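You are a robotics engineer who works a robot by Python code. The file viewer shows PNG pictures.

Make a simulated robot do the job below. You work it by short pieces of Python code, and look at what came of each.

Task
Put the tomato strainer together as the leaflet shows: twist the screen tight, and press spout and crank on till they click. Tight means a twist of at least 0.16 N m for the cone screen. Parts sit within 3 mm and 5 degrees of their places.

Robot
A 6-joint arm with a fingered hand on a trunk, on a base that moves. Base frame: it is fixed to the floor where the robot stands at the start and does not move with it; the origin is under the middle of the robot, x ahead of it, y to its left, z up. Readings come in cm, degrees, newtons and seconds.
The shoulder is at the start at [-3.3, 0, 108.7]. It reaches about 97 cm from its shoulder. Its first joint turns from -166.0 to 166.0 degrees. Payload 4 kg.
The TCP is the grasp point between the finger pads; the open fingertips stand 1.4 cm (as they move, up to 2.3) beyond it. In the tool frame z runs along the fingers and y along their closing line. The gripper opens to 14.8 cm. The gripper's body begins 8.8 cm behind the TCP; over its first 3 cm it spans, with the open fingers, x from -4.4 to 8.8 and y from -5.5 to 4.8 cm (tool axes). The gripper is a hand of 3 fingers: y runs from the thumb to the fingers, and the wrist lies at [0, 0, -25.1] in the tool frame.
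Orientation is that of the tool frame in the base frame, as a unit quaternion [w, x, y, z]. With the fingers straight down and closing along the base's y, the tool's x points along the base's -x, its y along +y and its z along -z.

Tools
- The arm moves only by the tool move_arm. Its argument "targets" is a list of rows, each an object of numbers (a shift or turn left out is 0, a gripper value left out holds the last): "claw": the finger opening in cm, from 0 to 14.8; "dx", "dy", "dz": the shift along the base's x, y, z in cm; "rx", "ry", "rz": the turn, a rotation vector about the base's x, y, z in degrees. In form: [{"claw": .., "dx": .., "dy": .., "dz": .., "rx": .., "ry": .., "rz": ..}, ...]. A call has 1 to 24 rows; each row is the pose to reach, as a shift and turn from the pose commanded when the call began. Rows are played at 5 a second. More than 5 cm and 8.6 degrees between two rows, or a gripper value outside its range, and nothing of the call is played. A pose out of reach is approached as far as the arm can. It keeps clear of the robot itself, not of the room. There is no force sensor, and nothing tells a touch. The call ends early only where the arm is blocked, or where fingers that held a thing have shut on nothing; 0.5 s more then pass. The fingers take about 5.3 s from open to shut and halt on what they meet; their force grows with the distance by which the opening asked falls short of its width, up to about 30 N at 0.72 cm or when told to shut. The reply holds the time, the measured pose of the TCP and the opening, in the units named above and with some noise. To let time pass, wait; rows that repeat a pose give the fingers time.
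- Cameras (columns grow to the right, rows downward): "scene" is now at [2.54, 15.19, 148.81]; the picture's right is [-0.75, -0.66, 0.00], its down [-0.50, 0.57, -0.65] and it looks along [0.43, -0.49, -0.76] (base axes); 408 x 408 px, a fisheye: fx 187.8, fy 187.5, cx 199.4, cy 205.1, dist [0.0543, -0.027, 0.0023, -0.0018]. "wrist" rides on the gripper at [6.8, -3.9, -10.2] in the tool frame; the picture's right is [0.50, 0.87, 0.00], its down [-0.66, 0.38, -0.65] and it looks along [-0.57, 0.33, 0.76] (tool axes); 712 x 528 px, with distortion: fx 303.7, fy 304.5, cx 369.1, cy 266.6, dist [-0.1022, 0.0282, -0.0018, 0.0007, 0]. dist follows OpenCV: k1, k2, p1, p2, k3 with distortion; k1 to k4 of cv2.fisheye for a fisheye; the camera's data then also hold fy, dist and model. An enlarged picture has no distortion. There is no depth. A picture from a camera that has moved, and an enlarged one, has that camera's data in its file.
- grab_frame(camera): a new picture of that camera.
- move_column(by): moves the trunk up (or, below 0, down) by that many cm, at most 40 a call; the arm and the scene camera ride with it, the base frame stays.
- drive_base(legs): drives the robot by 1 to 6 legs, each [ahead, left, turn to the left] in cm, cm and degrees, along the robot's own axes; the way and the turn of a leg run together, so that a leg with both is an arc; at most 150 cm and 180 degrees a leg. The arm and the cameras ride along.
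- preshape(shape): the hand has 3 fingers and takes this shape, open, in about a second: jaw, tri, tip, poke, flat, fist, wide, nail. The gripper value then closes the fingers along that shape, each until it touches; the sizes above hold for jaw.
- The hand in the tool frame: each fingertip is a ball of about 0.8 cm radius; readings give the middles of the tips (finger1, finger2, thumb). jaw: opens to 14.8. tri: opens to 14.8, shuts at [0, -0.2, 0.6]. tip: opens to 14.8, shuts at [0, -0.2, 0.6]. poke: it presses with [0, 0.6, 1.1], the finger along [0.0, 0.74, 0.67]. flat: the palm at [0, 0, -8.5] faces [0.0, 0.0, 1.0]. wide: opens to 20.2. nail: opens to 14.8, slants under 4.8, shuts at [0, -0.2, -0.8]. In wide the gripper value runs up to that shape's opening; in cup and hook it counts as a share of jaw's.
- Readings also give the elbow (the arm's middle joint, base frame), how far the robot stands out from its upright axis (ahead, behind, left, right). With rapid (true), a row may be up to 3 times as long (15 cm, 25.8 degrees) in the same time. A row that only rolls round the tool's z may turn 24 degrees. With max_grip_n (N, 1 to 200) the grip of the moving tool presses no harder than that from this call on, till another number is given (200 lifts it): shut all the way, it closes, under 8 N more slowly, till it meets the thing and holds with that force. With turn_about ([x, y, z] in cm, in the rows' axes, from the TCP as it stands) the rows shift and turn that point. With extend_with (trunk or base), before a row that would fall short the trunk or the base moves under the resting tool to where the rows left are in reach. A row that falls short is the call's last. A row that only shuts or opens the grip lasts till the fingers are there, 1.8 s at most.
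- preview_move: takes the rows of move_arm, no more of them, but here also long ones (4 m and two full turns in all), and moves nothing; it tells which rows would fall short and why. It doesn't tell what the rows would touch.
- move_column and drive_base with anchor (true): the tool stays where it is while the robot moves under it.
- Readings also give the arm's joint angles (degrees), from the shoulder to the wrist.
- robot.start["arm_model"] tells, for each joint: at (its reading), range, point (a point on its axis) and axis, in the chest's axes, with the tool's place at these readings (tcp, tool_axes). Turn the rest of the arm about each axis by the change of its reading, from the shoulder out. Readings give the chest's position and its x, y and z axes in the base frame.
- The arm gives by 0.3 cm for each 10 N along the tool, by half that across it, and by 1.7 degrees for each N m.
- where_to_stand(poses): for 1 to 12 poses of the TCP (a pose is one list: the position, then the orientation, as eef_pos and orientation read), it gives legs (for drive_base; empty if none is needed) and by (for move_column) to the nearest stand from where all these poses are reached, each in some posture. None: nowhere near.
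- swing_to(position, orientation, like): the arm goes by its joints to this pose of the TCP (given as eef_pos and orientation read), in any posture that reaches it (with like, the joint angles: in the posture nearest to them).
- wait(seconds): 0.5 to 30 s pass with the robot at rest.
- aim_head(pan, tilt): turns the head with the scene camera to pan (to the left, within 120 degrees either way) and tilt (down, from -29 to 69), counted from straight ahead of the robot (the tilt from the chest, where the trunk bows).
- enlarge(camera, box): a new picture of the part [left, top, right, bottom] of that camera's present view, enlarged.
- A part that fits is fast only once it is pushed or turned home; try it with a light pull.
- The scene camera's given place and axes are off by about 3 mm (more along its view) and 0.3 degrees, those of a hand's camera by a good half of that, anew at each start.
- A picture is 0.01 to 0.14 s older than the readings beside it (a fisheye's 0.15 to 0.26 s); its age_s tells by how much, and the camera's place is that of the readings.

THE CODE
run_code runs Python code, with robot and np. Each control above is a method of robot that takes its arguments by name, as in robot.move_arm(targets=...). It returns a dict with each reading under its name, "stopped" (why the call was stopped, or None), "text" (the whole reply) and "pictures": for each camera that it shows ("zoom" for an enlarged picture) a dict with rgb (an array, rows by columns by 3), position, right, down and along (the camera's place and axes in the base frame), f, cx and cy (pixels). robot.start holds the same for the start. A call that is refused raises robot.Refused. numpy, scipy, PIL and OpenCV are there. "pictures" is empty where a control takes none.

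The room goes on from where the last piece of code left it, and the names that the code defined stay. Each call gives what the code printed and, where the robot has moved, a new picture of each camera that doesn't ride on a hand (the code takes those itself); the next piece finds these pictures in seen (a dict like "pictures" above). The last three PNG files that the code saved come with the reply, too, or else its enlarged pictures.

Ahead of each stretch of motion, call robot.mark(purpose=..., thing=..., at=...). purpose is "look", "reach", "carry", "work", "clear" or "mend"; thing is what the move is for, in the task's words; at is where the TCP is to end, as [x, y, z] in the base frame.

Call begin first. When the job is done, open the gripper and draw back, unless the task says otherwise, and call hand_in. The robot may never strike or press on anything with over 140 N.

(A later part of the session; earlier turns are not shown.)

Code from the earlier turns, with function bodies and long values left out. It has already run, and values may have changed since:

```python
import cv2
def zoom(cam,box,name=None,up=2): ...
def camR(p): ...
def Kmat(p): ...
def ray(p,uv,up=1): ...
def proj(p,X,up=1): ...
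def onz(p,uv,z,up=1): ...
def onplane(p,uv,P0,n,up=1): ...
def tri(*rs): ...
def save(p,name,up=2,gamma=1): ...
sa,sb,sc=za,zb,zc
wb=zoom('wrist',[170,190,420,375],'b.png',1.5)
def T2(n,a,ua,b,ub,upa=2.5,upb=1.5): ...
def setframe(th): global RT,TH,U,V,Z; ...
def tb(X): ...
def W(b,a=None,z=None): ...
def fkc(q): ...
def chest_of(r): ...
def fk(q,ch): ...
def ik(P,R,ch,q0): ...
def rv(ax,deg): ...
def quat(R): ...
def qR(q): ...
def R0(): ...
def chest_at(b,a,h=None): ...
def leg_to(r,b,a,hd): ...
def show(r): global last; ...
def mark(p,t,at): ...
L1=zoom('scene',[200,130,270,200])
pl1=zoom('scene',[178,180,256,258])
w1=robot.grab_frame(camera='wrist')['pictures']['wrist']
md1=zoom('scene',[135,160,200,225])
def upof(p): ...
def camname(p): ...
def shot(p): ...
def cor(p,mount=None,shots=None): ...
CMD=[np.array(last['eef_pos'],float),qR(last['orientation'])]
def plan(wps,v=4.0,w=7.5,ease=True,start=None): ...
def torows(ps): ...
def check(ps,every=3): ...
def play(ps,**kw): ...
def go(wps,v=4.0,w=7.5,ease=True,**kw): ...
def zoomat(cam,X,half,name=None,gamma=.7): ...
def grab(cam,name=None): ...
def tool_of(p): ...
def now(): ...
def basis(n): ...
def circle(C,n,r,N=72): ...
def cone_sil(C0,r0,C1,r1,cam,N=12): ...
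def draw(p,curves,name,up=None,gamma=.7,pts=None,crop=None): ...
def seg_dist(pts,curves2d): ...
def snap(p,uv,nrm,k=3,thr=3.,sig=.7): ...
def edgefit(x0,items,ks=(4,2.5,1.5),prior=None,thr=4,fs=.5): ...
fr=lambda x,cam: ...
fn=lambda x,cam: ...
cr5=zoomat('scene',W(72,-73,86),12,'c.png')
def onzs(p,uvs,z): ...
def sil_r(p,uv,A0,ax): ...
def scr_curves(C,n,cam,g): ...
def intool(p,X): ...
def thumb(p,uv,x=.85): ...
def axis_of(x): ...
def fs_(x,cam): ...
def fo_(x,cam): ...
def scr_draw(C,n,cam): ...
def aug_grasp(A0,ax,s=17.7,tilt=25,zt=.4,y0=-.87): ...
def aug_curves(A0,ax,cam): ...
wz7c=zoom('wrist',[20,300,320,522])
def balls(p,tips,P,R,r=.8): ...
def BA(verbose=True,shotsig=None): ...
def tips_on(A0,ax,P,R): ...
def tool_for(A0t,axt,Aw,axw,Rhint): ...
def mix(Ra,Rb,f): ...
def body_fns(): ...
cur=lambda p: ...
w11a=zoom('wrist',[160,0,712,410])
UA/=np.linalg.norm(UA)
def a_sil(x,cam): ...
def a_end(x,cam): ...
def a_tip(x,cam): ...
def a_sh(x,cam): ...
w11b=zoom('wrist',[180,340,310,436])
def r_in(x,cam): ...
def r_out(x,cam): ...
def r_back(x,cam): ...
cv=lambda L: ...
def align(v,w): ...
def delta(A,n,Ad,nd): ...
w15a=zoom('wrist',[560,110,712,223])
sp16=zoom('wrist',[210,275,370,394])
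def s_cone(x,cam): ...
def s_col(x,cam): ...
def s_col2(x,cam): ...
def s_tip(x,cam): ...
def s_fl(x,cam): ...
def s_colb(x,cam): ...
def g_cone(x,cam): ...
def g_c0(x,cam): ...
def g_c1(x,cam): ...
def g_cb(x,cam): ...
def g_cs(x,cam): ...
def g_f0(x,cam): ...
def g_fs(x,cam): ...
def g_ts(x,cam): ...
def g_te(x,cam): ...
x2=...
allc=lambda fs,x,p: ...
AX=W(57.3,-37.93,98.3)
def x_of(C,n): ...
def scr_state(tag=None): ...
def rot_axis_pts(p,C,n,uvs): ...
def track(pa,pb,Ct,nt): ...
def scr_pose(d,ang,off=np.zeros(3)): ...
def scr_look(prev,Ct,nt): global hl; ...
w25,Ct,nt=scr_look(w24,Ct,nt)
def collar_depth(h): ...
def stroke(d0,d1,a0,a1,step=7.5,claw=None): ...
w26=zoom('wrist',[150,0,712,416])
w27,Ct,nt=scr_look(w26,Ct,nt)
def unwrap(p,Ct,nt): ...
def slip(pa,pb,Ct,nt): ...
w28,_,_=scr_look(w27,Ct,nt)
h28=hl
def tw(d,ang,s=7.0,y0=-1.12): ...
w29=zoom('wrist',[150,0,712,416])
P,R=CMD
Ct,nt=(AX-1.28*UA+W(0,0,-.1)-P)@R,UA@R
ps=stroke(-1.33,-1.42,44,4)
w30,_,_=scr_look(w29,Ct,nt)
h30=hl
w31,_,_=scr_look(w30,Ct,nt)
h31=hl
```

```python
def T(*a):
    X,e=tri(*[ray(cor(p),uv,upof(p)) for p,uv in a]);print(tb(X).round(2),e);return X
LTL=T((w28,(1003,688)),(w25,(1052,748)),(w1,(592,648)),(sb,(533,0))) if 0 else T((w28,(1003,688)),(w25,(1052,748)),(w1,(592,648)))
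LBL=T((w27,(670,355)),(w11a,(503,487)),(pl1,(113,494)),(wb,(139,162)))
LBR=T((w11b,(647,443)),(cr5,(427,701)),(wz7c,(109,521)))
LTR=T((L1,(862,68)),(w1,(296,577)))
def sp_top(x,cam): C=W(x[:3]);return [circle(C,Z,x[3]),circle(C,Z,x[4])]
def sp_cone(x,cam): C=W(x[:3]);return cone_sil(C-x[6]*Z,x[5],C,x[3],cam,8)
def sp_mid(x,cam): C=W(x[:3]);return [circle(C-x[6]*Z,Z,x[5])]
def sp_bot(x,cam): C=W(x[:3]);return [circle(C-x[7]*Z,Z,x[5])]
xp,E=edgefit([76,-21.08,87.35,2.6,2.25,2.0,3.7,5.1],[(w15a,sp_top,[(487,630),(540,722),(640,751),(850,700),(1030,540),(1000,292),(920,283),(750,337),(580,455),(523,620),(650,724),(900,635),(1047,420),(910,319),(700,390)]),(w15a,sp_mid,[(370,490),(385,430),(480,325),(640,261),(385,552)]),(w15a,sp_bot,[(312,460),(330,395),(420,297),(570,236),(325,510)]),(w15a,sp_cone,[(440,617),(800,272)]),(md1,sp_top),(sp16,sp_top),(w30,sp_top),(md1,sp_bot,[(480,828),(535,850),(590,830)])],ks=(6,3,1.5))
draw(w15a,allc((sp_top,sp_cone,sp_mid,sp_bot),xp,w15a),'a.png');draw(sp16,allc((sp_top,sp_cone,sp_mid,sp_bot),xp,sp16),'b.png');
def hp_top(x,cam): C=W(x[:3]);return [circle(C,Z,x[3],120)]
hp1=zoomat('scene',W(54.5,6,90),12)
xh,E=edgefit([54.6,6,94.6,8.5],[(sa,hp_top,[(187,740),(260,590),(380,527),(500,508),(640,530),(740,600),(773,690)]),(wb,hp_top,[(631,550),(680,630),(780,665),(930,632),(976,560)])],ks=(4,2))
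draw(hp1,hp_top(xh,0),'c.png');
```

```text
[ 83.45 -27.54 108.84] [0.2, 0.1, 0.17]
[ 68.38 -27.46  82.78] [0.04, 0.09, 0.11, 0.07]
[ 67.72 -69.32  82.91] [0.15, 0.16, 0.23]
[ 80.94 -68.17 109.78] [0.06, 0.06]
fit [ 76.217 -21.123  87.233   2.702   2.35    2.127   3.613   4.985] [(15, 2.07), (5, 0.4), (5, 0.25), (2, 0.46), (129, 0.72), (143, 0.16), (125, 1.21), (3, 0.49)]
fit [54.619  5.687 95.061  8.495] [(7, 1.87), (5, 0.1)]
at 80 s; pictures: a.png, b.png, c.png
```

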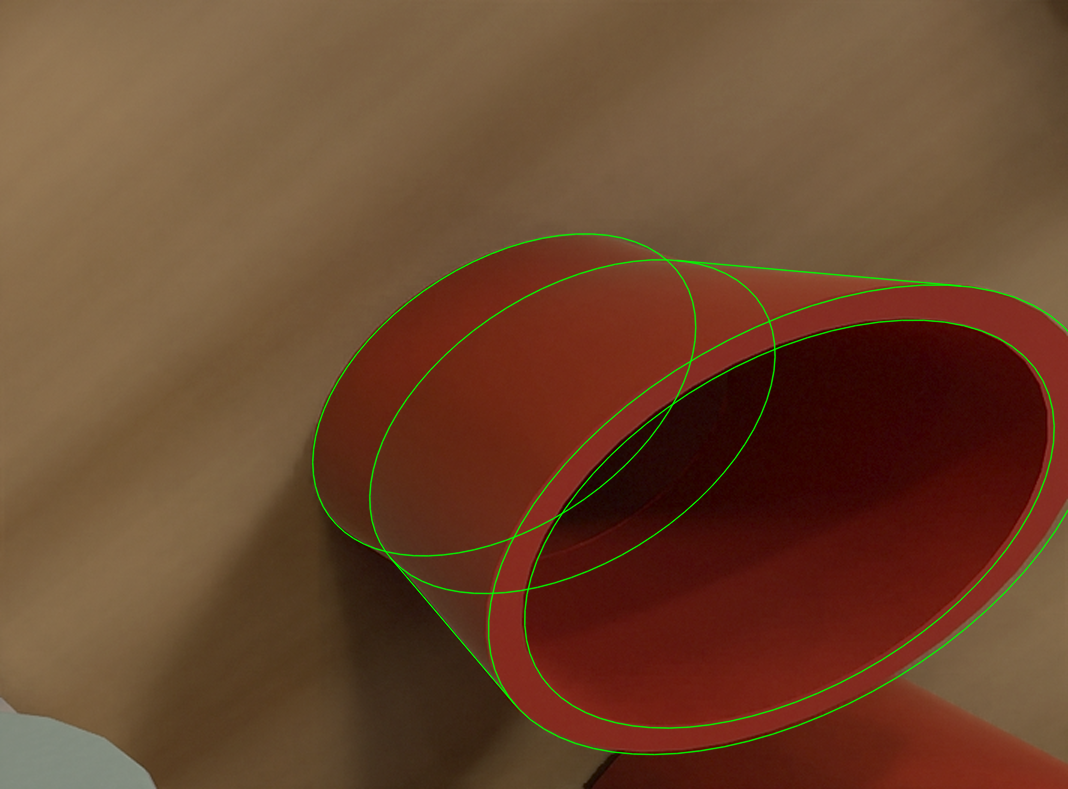

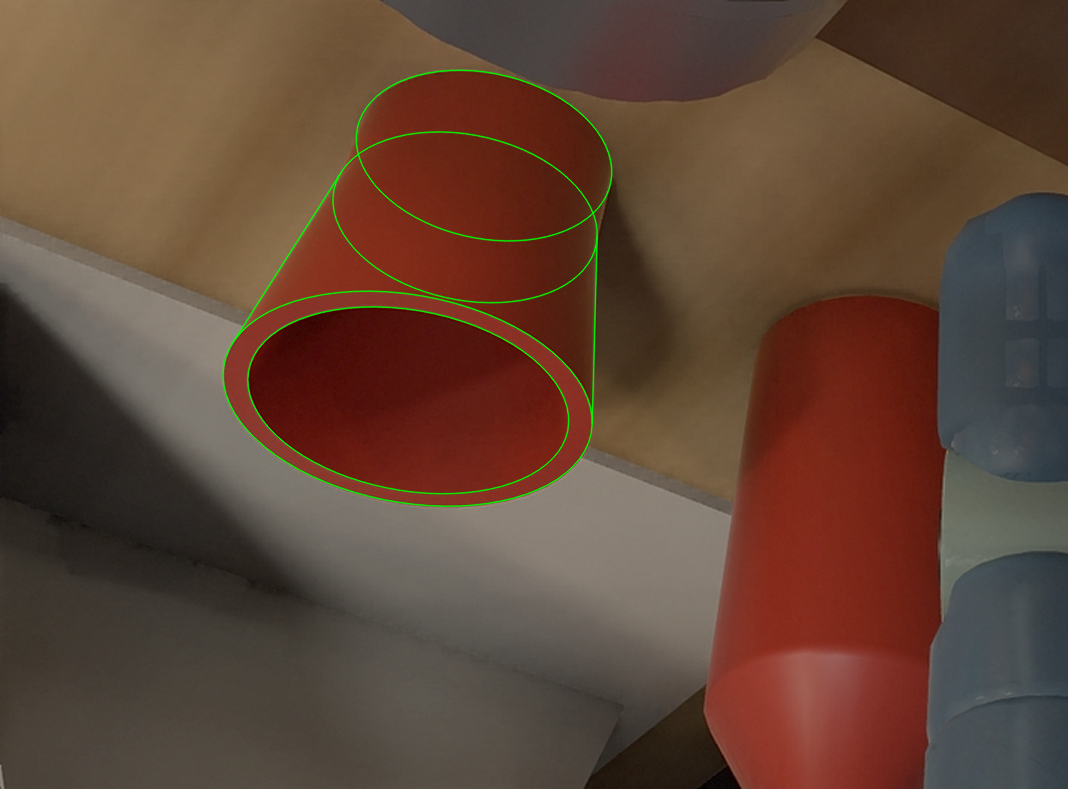

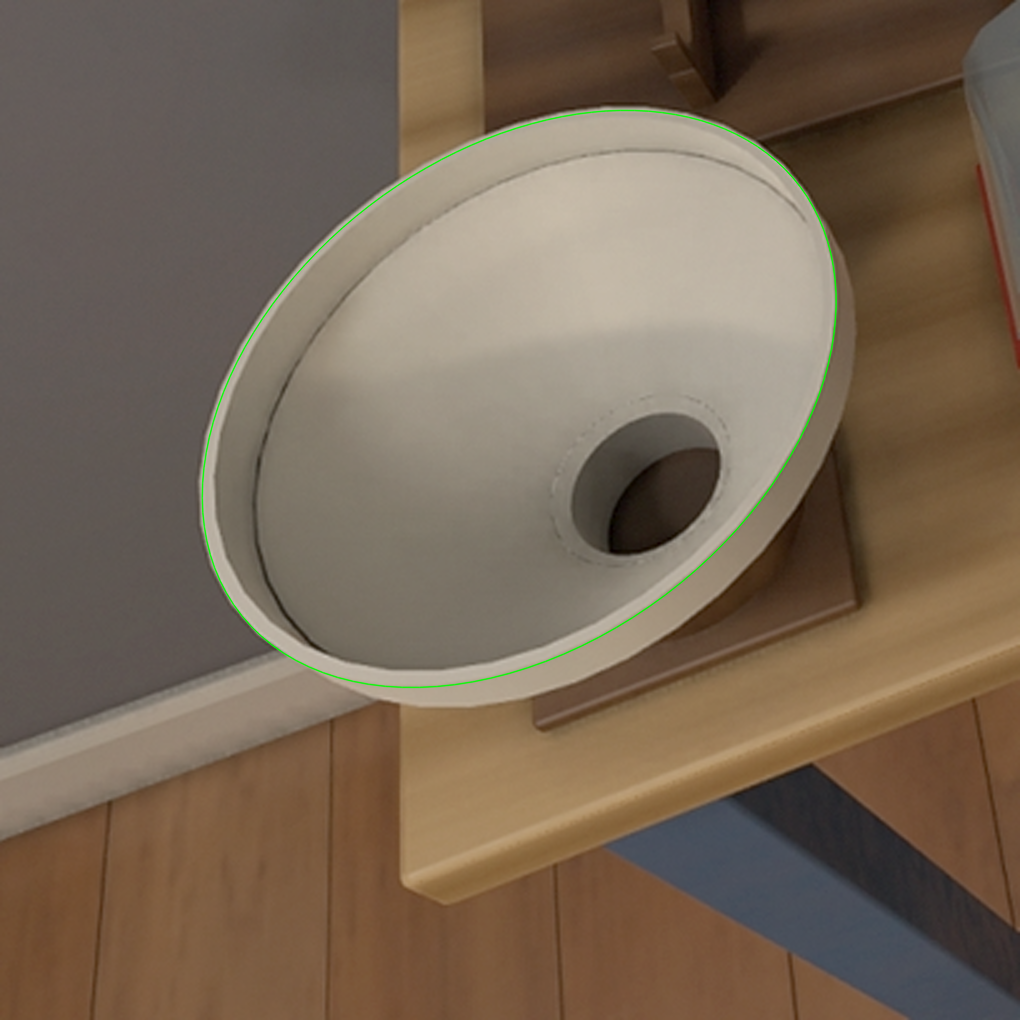

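```python
TZ=82.25
def hand_spheres(r,arm=True):
    pip=np.interp(r,[.8,2.4,3.25,4.7,6.2,8.2,10.9],[4.5,5.4,5.8,6.42,6.72,6.6,7.5]);pz=np.interp(r,[.8,3.25,4.7,8.2],[-3.8,-4.3,-4.6,-4.7])
    dip=r+np.interp(r,[.8,3.25,4.7,6.2,8.2,10.9],[1.1,.7,.45,.1,-.5,-1.2])
    S=[]
    for az in (30,150,270):
        e=np.array([np.cos(np.radians(az)),np.sin(np.radians(az)),0]);J=[(r,.6,.88),(dip,-1.45,1.0),(pip,pz,1.15),(3.4,-8.6,1.2)]
        for a,b in zip(J[:-1],J[1:]):
            for t in np.linspace(0,1,4):
                q=np.array(a)*(1-t)+np.array(b)*t;S.append(np.r_[e*q[0]+[0,0,q[1]],q[2]])
    for z,rad,rr in ((-9.7,3.9,1.1),(-11.4,3.3,1.1),(-13,2.3,1.1),(-15,2.1,1.1),(-17,2.2,1.1)):
        for az in np.radians(np.arange(0,360,20)): S.append([rad*np.cos(az),rad*np.sin(az),z,rr])
    S+=[[0,0,-10,1.5],[7.3,-4.2,-10.9,1.9],[5.2,-3,-11.5,.9]]
    if arm: S+=[[0,0,-21,4.8],[0,0,-25.1,6.3]]
    return np.array(S)
def box_sd(X,lo,hi):
    q=np.maximum(np.array(lo)-X,X-np.array(hi));return np.linalg.norm(np.maximum(q,0),axis=1)+np.minimum(q.max(1),0)
def vcyl(X,b,a,r,z0,z1):
    q=np.stack([np.hypot(X[:,0]-b,X[:,1]-a)-r,np.maximum(z0-X[:,2],X[:,2]-z1)],1);return np.linalg.norm(np.maximum(q,0),axis=1)+np.minimum(q.max(1),0)
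def hcyl(X,b,z,r,a0,a1): return vcyl(X[:,[0,2,1]],b,z,r,a0,a1)
def leaf_sd(X):
    e=np.array([15.05,26.15]);L=np.linalg.norm(e);e/=L;p=X[:,[0,2]]-np.array([68.35,82.7])-np.outer((X[:,1]+27.5)*.016,[1,0])
    return np.minimum(box_sd(np.stack([p@e,X[:,1],p@[e[1],-e[0]]],1),[-.5,-69.45,0],[L,-27.45,.4]),box_sd(X,[68,-69.45,TZ],[86,-27.45,TZ+.4]))
OB=dict(leaf=leaf_sd,table=lambda X:box_sd(X,[46,-80,78],[90.3,14.5,TZ]),wallR=lambda X:X[:,1]+81.0,wallB=lambda X:91-X[:,0],
 plunger=lambda X:np.minimum.reduce([vcyl(X,84.2,-22,2.25,TZ,90),vcyl(X,84.2,-22,1.2,TZ,99),vcyl(X,84.2,-22,1.8,97,99.7)]),
 guard=lambda X:np.minimum(box_sd(X,[54.6,-11.9,93],[60.7,-10.5,95.05]),vcyl(X[:,[1,2,0]],-11.2,88.9,4.9,51,64.2)),
 hopper=lambda X:vcyl(X,54.7,5.75,8.55,92,95.05),
 body=lambda X:np.minimum.reduce([hcyl(X,57.3,98.25,3.35,-47.7,-39.4),vcyl(X,57.25,-42.65,3.3,98,104.8),box_sd(X,[55,-45.5,TZ],[59.5,-39.8,98])]),
 screen=lambda X:np.minimum.reduce([hcyl(X,57.3,98.25,3.75,-39.4,-37.6),hcyl(X,57.3,98.25,3.2,-37.6,-31),hcyl(X,57.3,98.25,2.5,-31,-26),hcyl(X,57.3,98.25,2.1,-26,-24.3)]),
 tub=lambda X:box_sd(X,[52.3,-37.9,TZ],[62.3,-24.8,93.05]))
def clear(P,R,r,skip=()):
    S=hand_spheres(r);X=tb(P+S[:,:3]@R.T);d={k:round(float((f(X)-S[:,3]).min()),2) for k,f in OB.items() if k not in skip};k=min(d,key=d.get);return d[k],k
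SP=W(76.2,-21.1,87.25)
def sp_grasp(yaw,taz,tilt,depth=1.9):
    d=np.cos(np.radians(taz))*V+np.sin(np.radians(taz))*U
    R=rv(np.cross(Z,d),tilt)@rv(Z,yaw)@R0();return SP-depth*Z-.6*R[:,2],R
res=[]
for yaw in range(-70,71,10):
  for f in (180,60,-60):
    for dz in (-20,0,20):
      P_,R_=sp_grasp(yaw,yaw+f+dz,17)
      c=min(clear(P_+W(-.25*max(h-3,0),.2*max(h-3,0),h),R_,4.2) for h in (0,1.5,3,5,8));res.append((c,yaw,yaw+f+dz,f))
for r_ in sorted(res,reverse=True)[:14]:print(r_)
```

```text
((1.07, 'table'), 30, 190, 180)
((1.07, 'table'), 20, 180, 180)
((1.07, 'table'), 10, 170, 180)
((1.07, 'table'), 10, 90, 60)
((1.07, 'table'), 0, 80, 60)
((1.07, 'table'), -10, 70, 60)
((0.99, 'table'), 10, 190, 180)
((0.99, 'table'), 10, 70, 60)
((0.84, 'plunger'), 20, 100, 60)
((0.83, 'leaf'), 0, 160, 180)
((0.79, 'plunger'), 70, 110, 60)
((0.79, 'plunger'), -50, 110, 180)
((0.72, 'leaf'), 40, 200, 180)
((0.72, 'leaf'), 20, 200, 180)
at 80 s; pictures: none, as the robot has not moved
```

```python
Pp,Rp=sp_grasp(10,185,17,1.95)
B0t=(SP-5*Z-Pp)@Rp;bxt=Z@Rp
TIP=AX+W(0,0,-.08)+(16.25-1.4)*UA;print(tb(TIP))
def sp_press(d,roll):
    M=np.stack([-Z,-V,U],1)@np.stack([V,U,Z],1).T
    return tool_for(B0t,bxt,TIP+d*UA,UA,rv(U,roll)@M@Rp)
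for roll in (-30,-15,0,15):
    print(roll,[clear(*sp_press(d,roll),3.3) for d in (-1.2,0,1.5)],[clear(*sp_press(d,roll),4.2) for d in (-1.2,3)],ik(*sp_press(0,roll),chest_of(last),[-37,43,0,94,-54,101,0])[0].round(0))
Pu=CMD[0]-4.8*CMD[1][:,2]
ps=[(CMD[0],CMD[1],8.8)]+plan([(Pu,CMD[1],None,2.4)],ease=False)
ps2=plan([(W(65,-23.5,101),mix(CMD[1],Rp,.6),6.8),(Pp+W(-1.2,.9,7.5),Rp,6.8),(Pp+W(0,0,4.2),Rp,6.8,2)],v=3.5,start=ps[-1][:2])
print([clear(P_,R_,4.4) for P_,R_,_ in ps2]);check(ps+ps2)
```

```text
[ 57.365 -23.08   98.22 ]
-30 [(1.09, 'guard'), (1.02, 'guard'), (0.48, 'guard')] [(1.09, 'guard'), (-0.03, 'guard')] [-42.  42.   0.  94. -57. 101.  -6.]
-15 [(1.32, 'guard'), (1.7, 'guard'), (1.58, 'guard')] [(1.32, 'guard'), (1.29, 'guard')] [-41.  43.   0.  91. -54. 102. -22.]
0 [(1.35, 'guard'), (1.23, 'guard'), (0.77, 'guard')] [(1.35, 'guard'), (0.39, 'guard')] [-40.  44.   0.  87. -51. 105. -38.]
15 [(1.12, 'guard'), (0.4, 'guard'), (-0.21, 'guard')] [(1.0, 'guard'), (-0.57, 'guard')] [-39.  46.   0.  83. -49. 108. -54.]
[(0.38, 'screen'), (-0.39, 'screen'), (-0.41, 'screen'), (1.0, 'screen'), (2.37, 'screen'), (2.82, 'leaf'), (1.51, 'leaf'), (1.09, 'leaf'), (1.24, 'leaf'), (1.02, 'leaf')]
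0 [ 58.4 -32.2  98.4] [ -0.   6.   0. 118.   0.  39.  -7.] 0.0 True wrist [ 54.9 -32.2 123.2]
3 [ 58.8 -30.4 103. ] [ -3.   2.   0. 114.  -1.  46.  -4.] 0.0 True wrist [ 54.9 -30.4 127.8]
6 [ 65.4 -23.3 100.8] [-11.  11.   0. 106.  -5.  40.   6.] 0.0 True wrist [ 59.5 -23.6 125.2]
9 [ 73.9 -20.3  94.6] [-13.  26.   0.  93.  -7.  36.   7.] 0.0 True wrist [ 66.9 -20.9 118.7]
12 [ 76.  -21.1  90.1] [-11.  32.   0.  90.  -6.  31.   5.] 0.0 True wrist [ 68.7 -21.8 114.1]
at 80 s; pictures: none, as the robot has not moved
```

```python
Rc=rv(U,1)@CMD[1];Pu=CMD[0]-5.6*CMD[1][:,2]
ps=[(CMD[0],Rc,8.8)]+plan([(Pu,Rc,None,2.8)],ease=False)
ps2=plan([(W(65.5,-24.5,103.3),mix(CMD[1],Rp,.6),6.8),(Pp+W(-1.2,.9,7.5),Rp,6.8),(Pp+W(0,.1,4.4),Rp,6.8,2)],v=3.5,start=ps[-1][:2])
print([clear(P_,R_,4.4) for P_,R_,_ in ps2])
mark('clear','cone screen',Pu);play(ps)
h32=zoomat('scene',W(57,-33,98),10.5,'c.png');collar_depth(h32);w32=grab('wrist')
mark('reach','spout',Pp);play(ps2);now()
w33=grab('wrist');draw(w33,allc((sp_top,sp_bot),xp,w33),'a.png');w33z=zoomat('wrist',SP-2*Z,5)
edgefit(xp,[(w33z,sp_top)],ks=(8,4,2),prior=[1,1,.02,.01,.01,.01,.01,.01]);
```

```text
[(1.02, 'screen'), (0.77, 'screen'), (1.16, 'screen'), (2.83, 'screen'), (4.04, 'screen'), (2.87, 'leaf'), (1.7, 'leaf'), (1.12, 'leaf'), (1.2, 'leaf'), (1.09, 'leaf')]
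t 81.8 stopped None tcp(b,a,z) [ 57.84 -32.23 104.03] rot [-0.3 -7.   6.6] w 8.87 q [0.2, 0.8, 0.0, 113.7, 0.3, 49.2, -7.6]
  tips [[4.55, 2.61, 0.61], [-4.45, 2.59, 0.63], [0.0, -5.24, 0.55]] base [5.7, -35.88, -19.0] chest [0.07, -33.61, 109.19]
  err [0.23 0.   0.11] [ 0.2  -0.03 -0.11]
fit [-1.367 -0.034] [(31, 0.14)]
t 84.2 stopped None tcp(b,a,z) [ 76.02 -21.02  90.04] rot [  0.1 -16.8   9.9] w 6.74 q [-11.2, 32.6, 0.0, 89.9, -6.1, 31.8, 5.0]
  tips [[3.56, 2.02, 0.61], [-3.66, 1.99, 0.61], [0.0, -4.18, 0.64]] base [5.7, -35.88, -19.0] chest [0.07, -33.61, 109.2]
  err [-0.01 -0.   -0.23] [ 0.08  0.23 -0.01]
  cam-tcp [ 76.16 -21.09  90.24] err [ 0.13 -0.07 -0.03] [0.03 0.08 0.  ]
fit [ 76.166 -21.103  87.242   2.71    2.354   2.127   3.613   4.985] [(146, 0.24)]
at 84 s; pictures: scene, c.png, a.png
```

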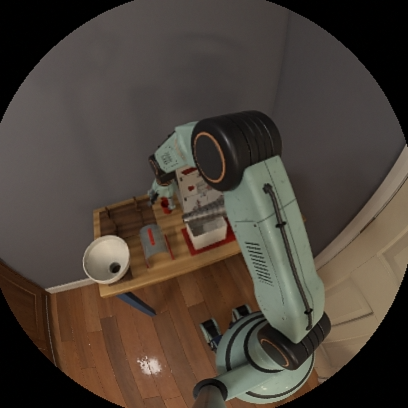

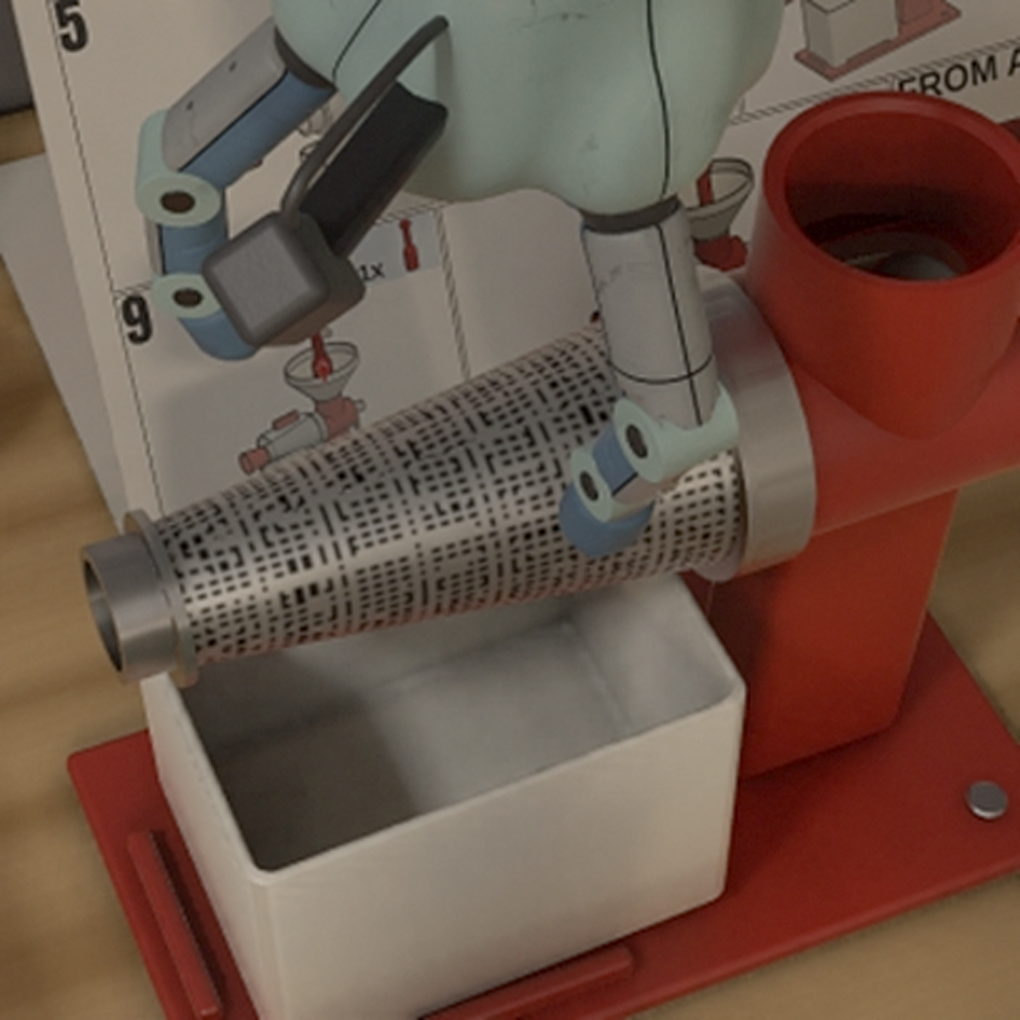

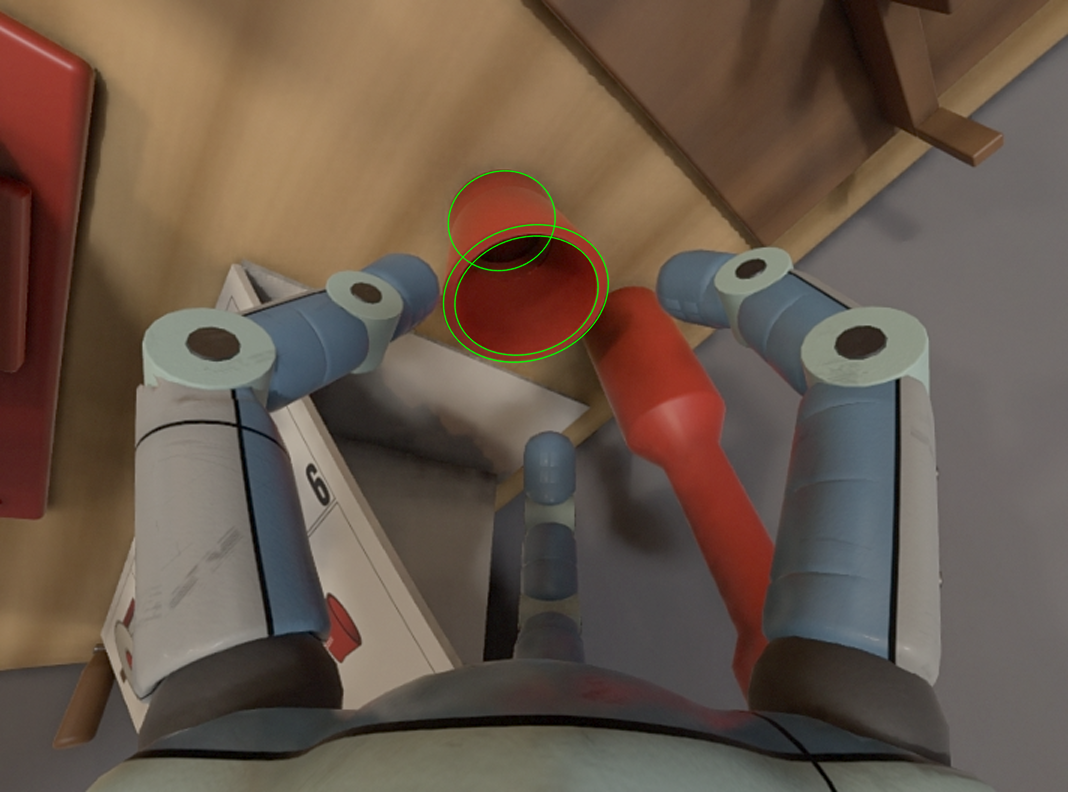

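```python
Pq=Pp+W(-.08,.03,.1)
ps=plan([(Pq+W(0,0,1.6),Rp,None,1.6),(Pq,Rp,None,1)])+[(Pq,Rp,3.8)]
play(ps,max_grip_n=14);P,R=now()
def ax_gen(x,n0):
    n0,e1,e2=basis(n0);n=n0+np.radians(x[3])*e1+np.radians(x[4])*e2;return np.array(x[:3]),n/np.linalg.norm(n)
def sp_fns(n0):
    def top(x,cam): B,n=ax_gen(x,n0);return [circle(B+5*n,n,2.705),circle(B+5*n,n,2.352)]
    def bot(x,cam): B,n=ax_gen(x,n0);return [circle(B,n,2.127)]
    def side(x,cam): B,n=ax_gen(x,n0);return cone_sil(B+1.38*n,2.127,B+5*n,2.705,cam,10)+cone_sil(B,2.127,B+1.38*n,2.127,cam,4)
    return top,bot,side
w34=zoom('wrist',[220,110,490,310]);h34=zoomat('scene',SP-2*Z,8)
F=sp_fns(Z);xq,E=edgefit(np.r_[SP-5*Z,0,0],[(w34,F[0])],ks=(10,5,2));B,n=ax_gen(xq,Z);print(tb(B),tb(n))
draw(w34,allc(F,xq,w34),'a.png',pts=E[0]);draw(h34,allc(F,xq,h34),'b.png');
```

```text
t 86.5 stopped None tcp(b,a,z) [ 75.98 -21.02  85.83] rot [ -0.1 -16.8  10. ] w 4.54 q [-11.1, 36.4, 0.0, 90.8, -7.1, 27.1, 6.0]
  tips [[2.56, 1.51, 0.47], [-2.49, 1.38, 0.5], [0.09, -2.92, 0.5]] base [5.7, -35.88, -19.0] chest [0.07, -33.61, 109.19]
  err [ 0.03  0.07 -0.14] [-0.08  0.17  0.04]
  cam-tcp [ 75.96 -21.11  85.95] err [ 0.01 -0.03 -0.03] [-0.06  0.18 -0.02]
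fit [ 65.756 -44.741  82.022   1.181  -2.663] [(75, 0.65)]
[ 76.555 -21.564  82.022] [-0.021  0.046  0.999]
at 87 s; pictures: scene, a.png, b.png
```

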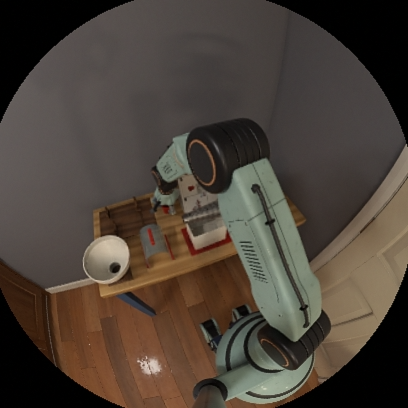

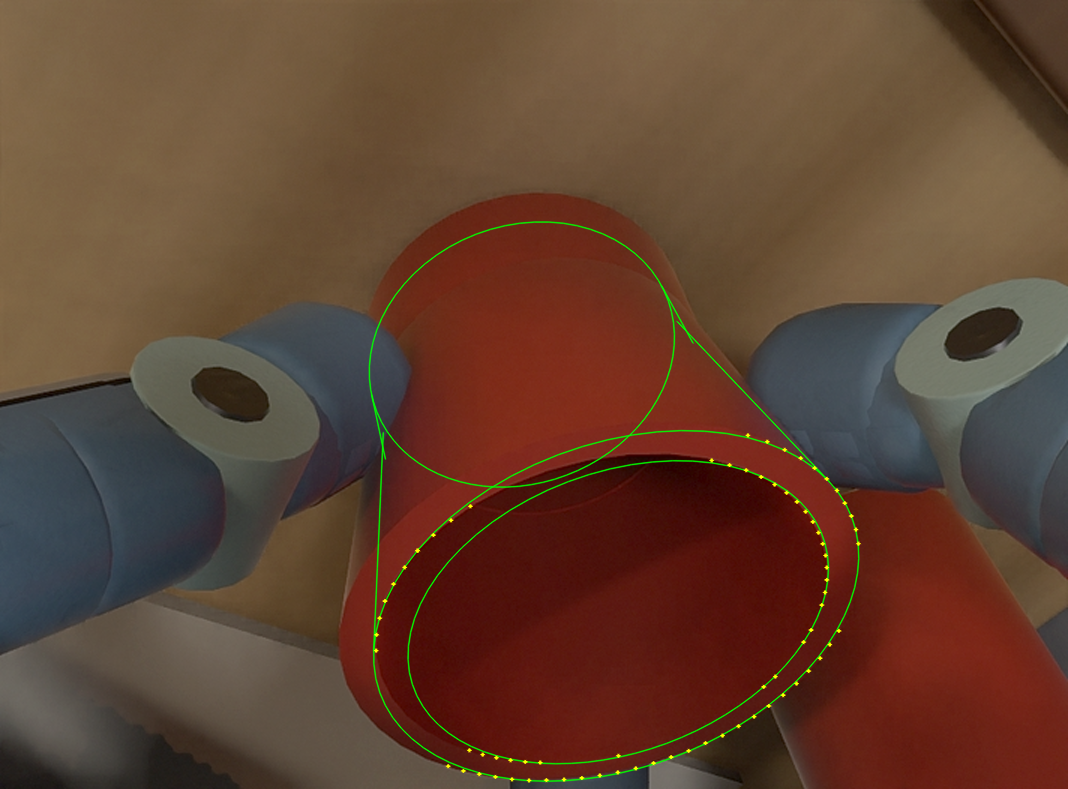

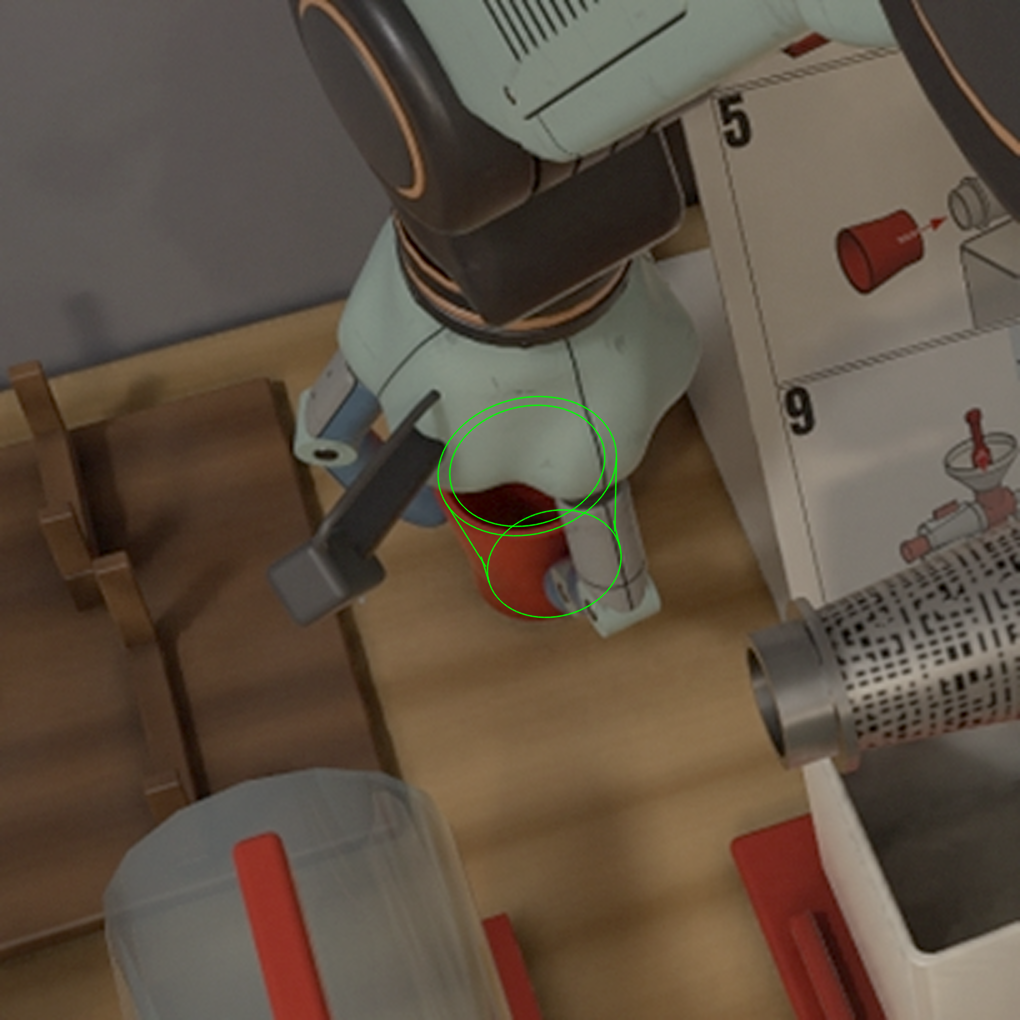

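```python
def sp_fns(n0):
    def out(x,cam): B,n=ax_gen(x,n0);return [circle(B+5*n,n,2.705)]
    def inn(x,cam): B,n=ax_gen(x,n0);return [circle(B+5*n,n,2.352)]
    def bot(x,cam): B,n=ax_gen(x,n0);return [circle(B,n,2.127)]
    def side(x,cam): B,n=ax_gen(x,n0);return cone_sil(B+1.38*n,2.127,B+5*n,2.705,cam,10)+cone_sil(B,2.127,B+1.38*n,2.127,cam,4)
    return out,inn,bot,side
F=sp_fns(Z)
xq,E=edgefit(np.r_[SP-5*Z,0,0],[(w34,F[0],[(340,635),(410,755),(560,780),(770,705),(858,545),(790,450)]),(w34,F[1],[(376,645),(420,548),(540,478),(680,455),(828,570),(765,687),(540,762)]),(w34,F[2],[(385,275),(450,216),(540,193),(630,220)])],ks=(4,2))
xq,E=edgefit(xq,[(w34,F[0]),(w34,F[1]),(w34,F[2],lambda u,v:v<290)],ks=(2.5,1.5));B,n=ax_gen(xq,Z);print(tb(B),tb(n))
B0t=(B-P)@R;bxt=n@R;print(B0t,bxt,np.degrees(np.arccos(-bxt[2])))
Pk,Rk=sp_press(1.3,-15)
def sp_path():
    return plan([(CMD[0]+W(0,.1,2.5),Rp,None,1.5),(CMD[0]+W(-1.5,1.2,8),Rp),(W(68,-17,101),mix(Rp,Rk,.33)),(Pk+W(1.5,.6,2.8),mix(Rp,Rk,.85)),(Pk,Rk,None,1.5)],v=3.5)
ps=sp_path();print([clear(P_,R_,3.1) for P_,R_,_ in ps]);check(ps)
print([round(float(min(OB[k](tb(P_+np.array([B0t+t*bxt for t in (1.5,3.5)])@R_.T)).min() for k in OB if k!='table')-2.9),1) for P_,R_,_ in ps])
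```

```text
fit [ 65.519 -44.193  82.357   2.826   0.201] [(6, 0.32), (7, 0.62), (4, 0.24)]
fit [ 65.509 -44.184  82.352   2.725   0.247] [(59, 0.19), (57, 0.03), (28, 0.2)]
[ 76.143 -21.114  82.352] [-0.047 -0.004  0.999]
[ 0.06  -0.861  3.497] [-0.022  0.242 -0.97 ] 14.085187173791544
[(1.83, 'leaf'), (1.75, 'leaf'), (1.42, 'leaf'), (2.23, 'leaf'), (4.08, 'leaf'), (6.13, 'leaf'), (7.76, 'screen'), (6.99, 'guard'), (6.16, 'guard'), (5.37, 'guard'), (4.92, 'guard'), (4.64, 'guard'), (4.09, 'guard'), (3.8, 'guard'), (3.6, 'guard'), (3.34, 'guard'), (3.06, 'guard'), (2.31, 'guard'), (1.52, 'guard'), (1.18, 'guard')]
0 [ 75.9 -21.1  86.5] [-11.  36.   0.  91.  -7.  27.   6.] 0.0 True wrist [ 68.6 -21.7 110.5]
3 [ 74.3 -19.8  94.2] [-13.  27.   0.  92.  -8.  36.   8.] 0.0 True wrist [ 67.2 -20.2 118.3]
6 [ 70.6 -17.7  99.6] [-21.  28.   0.  81. -18.  62.   6.] 0.0 True wrist [ 68.  -12.7 124. ]
9 [ 66.8 -17.  101. ] [-28.  32.   0.  76. -27.  80.  -1.] 0.0 True wrist [ 67.5  -5.9 123.5]
12 [ 63.1 -17.2 101. ] [-33.  36.   0.  76. -36.  92.  -8.] 0.0 True wrist [ 65.3  -0.4 119.6]
15 [ 59.8 -17.4 101. ] [-38.  39.   0.  80. -44. 101. -15.] 0.0 True wrist [ 61.7   3.9 114.1]
18 [ 57.6 -18.   98.9] [-42.  45.   0.  86. -53. 105. -22.] 0.0 True wrist [ 57.1   6.1 105.9]
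19 [ 57.4 -18.2  98.2] [-42.  46.   0.  87. -54. 106. -22.] 0.0 True wrist [ 56.4   6.2 104.2]
[3.0, 3.0, 3.6, 4.7, 5.4, 6.5, 5.9, 5.5, 5.2, 5.0, 5.0, 4.4, 3.6, 2.9, 2.4, 2.1, 1.8, 1.6, 1.3, 1.1]
at 87 s; pictures: none, as the robot has not moved
```

```python
mark('carry','spout',sp_press(-1.2,-15)[0])
ps=[(P_,R_,3.0) for P_,R_,_ in ps]
play(ps[:16],max_grip_n=24);P,R=now()
def sp_inhand(B0t,bxt,name='a.png'):
    w=zoom('wrist',[205,100,505,322]);P,R=tool_of(w);n0=R@bxt;F=sp_fns(n0)
    x,E=edgefit(np.r_[P+R@B0t,0,0],[(w,F[1]),(w,F[2],lambda u,v:v<300)],ks=(8,5,3))
    x,E=edgefit(x,[(w,F[0]),(w,F[1]),(w,F[2],lambda u,v:v<300)],ks=(2.5,1.5));B,n=ax_gen(x,n0)
    draw(w,allc(F,x,w),name);print('  in hand',(B-P)@R,n@R,np.degrees(np.arccos(-(n@R)[2])));return (B-P)@R,n@R,w
B1,b1,w35=sp_inhand(B0t,bxt);w35f=grab('wrist','b.png')
```

```text
t 90.2 stopped None tcp(b,a,z) [ 59.71 -17.2  100.96] rot [-48.8  37.5  59.9] w 4.45 q [-38.2, 39.1, 0.0, 80.3, -44.1, 100.5, -15.2]
  tips [[2.55, 1.45, 0.54], [-2.46, 1.45, 0.49], [0.09, -2.92, 0.5]] base [5.7, -35.88, -19.0] chest [0.05, -33.61, 109.19]
  err [-0.11  0.24 -0.07] [ 0.1  -0.19  0.29]
  cam-tcp [ 59.85 -17.48 101.12] err [ 0.03 -0.04  0.09] [ 0.15 -0.1   0.28]
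fit [ 49.586 -38.512  99.949  -0.419  -0.691] [(71, 0.05), (27, 0.5)]
fit [ 49.585 -38.508  99.944  -0.41   -0.76 ] [(72, 0.03), (71, 0.03), (27, 0.28)]
  in hand [ 0.078 -0.817  3.461] [-0.019  0.228 -0.973] 13.227571670997019
at 90 s; pictures: scene, a.png, b.png
```

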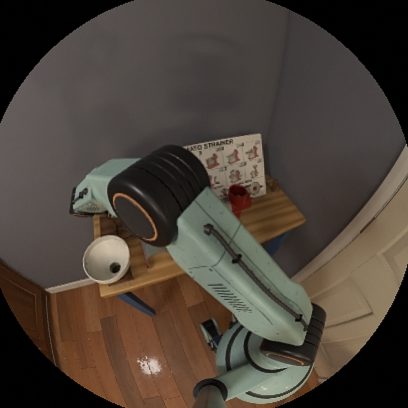

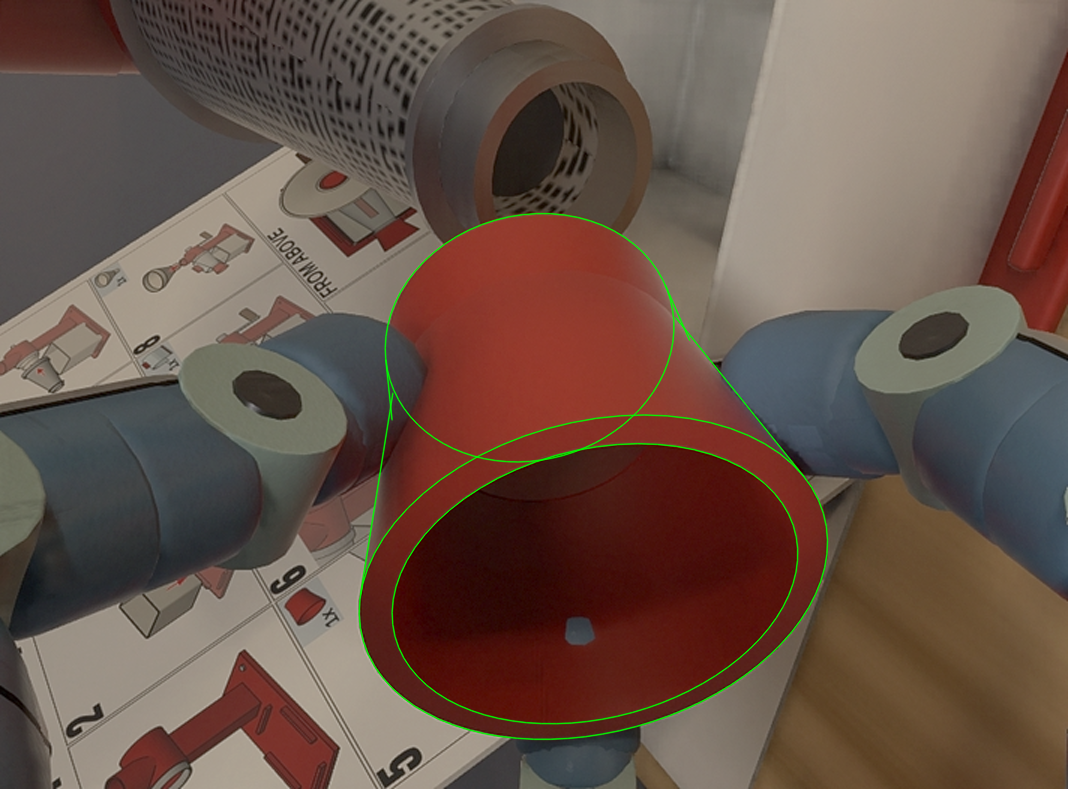

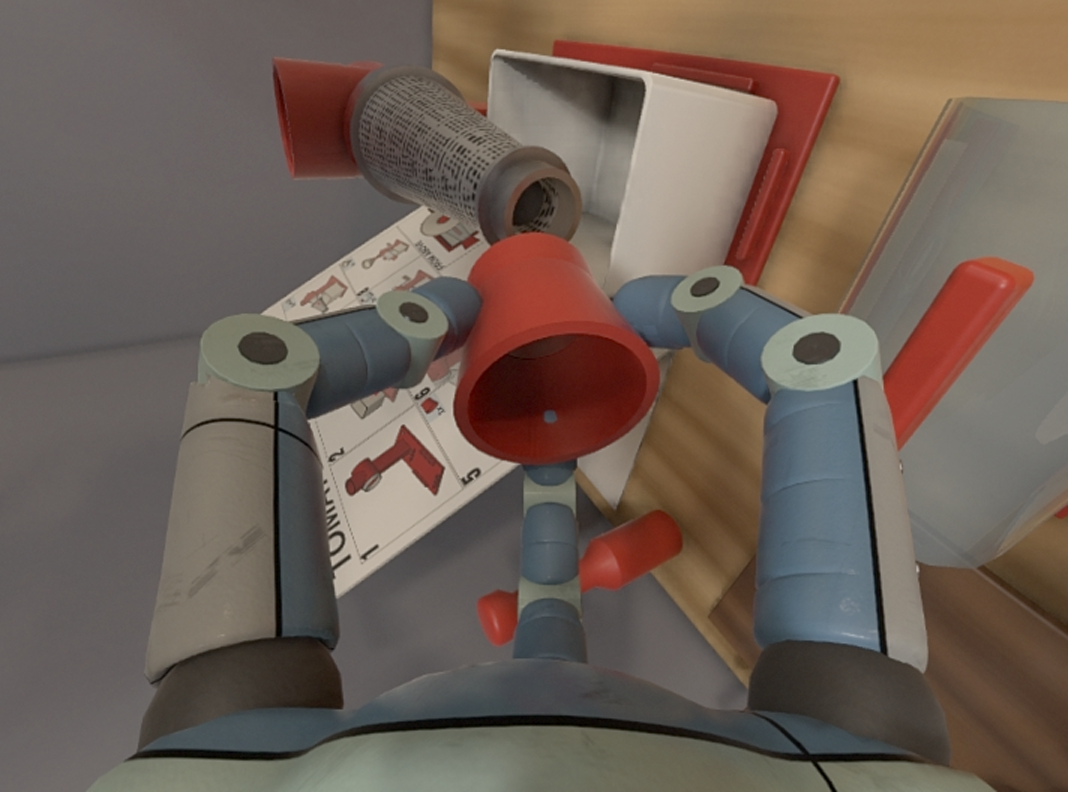

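```python
def t_out(x,cam): return [circle(W(x[:3]),UA,x[3])]
def t_in(x,cam): return [circle(W(x[:3]),UA,x[4])]
def t_fl(x,cam): return [circle(W(x[:3])-x[6]*UA,UA,x[5])]
def t_fl2(x,cam): return [circle(W(x[:3])-x[7]*UA,UA,x[5])]
tits=[(w35,t_out,[(476,200),(484,130),(520,80),(585,56),(632,84),(652,145),(637,212)]),(w35,t_in,[(492,190),(508,125),(545,92),(585,82),(625,110),(637,160),(615,217)]),(w35,t_fl,[(414,180),(428,100),(480,32),(550,7),(600,32)]),(w35,t_fl2,[(404,160),(420,85),(470,22)])]
xt,E=edgefit([57.36,-23.08,98.22,1.63,1.33,2.1,1.2,1.5],tits+[(h32,t_out,[(84,552),(88,610),(112,672),(120,640),(105,580)]),(h34,t_out,[(749,645),(755,710),(780,760),(785,730),(770,670)])],ks=(4,2),fs=1)
draw(w35,allc((t_out,t_in,t_fl,t_fl2),xt,w35),'c.png')
B0t,bxt=B1,b1
TIP=.6*W(xt[:3])+.4*TIP
print([clear(*sp_press(d,-15),3.1) for d in (-1.3,0,1)],clear(*sp_press(1.8,-15),4.0))
Pk,Rk=sp_press(1.0,-15)
go([(Pk+W(.3,.3,.6),mix(CMD[1],Rk,.85),None,2),(Pk,Rk,None,.6)]);P,R=now()
B1,b1,w36=sp_inhand(B0t,bxt,None);F=sp_fns(R@b1)
draw(w36,allc((t_out,t_fl,t_fl2),xt,w36)+allc(F,np.r_[P+R@B1,0,0],w36),'a.png');print(x_of(P+R@B1,R@b1));w36f=grab('wrist','b.png')
```

```text
fit [ 57.479 -23.167  98.175   1.672   1.339   2.102   1.08    1.508] [(7, 0.28), (7, 0.33), (5, 0.73), (3, 0.64), (5, 0.43), (5, 0.93)]
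[(0.44, 'guard'), (0.87, 'guard'), (1.07, 'guard')] (0.99, 'guard')
t 91.8 stopped None tcp(b,a,z) [ 57.5  -18.44  98.3 ] rot [-62.9  55.4  72.3] w 4.45 q [-41.6, 46.3, 0.0, 87.2, -54.3, 106.2, -22.4]
  tips [[2.55, 1.45, 0.54], [-2.46, 1.45, 0.49], [0.09, -2.92, 0.5]] base [5.7, -35.88, -19.0] chest [0.07, -33.61, 109.19]
  err [0.04 0.14 0.11] [-0.12  0.04  0.02]
  cam-tcp [ 57.52 -18.54  98.31] err [0.05 0.04 0.12] [-0.16  0.04  0.03]
fit [ 47.514 -39.199  98.321  -0.      0.023] [(63, 0.01), (27, 0.23)]
fit [ 47.512 -39.2    98.319   0.006  -0.009] [(73, 0.03), (63, 0.02), (27, 0.01)]
  in hand [ 0.077 -0.815  3.464] [-0.019  0.228 -0.973] 13.219796236711982
[ 57.495 -22.098  98.319   0.223  -0.15 ]
at 92 s; pictures: scene, c.png, a.png, b.png
```

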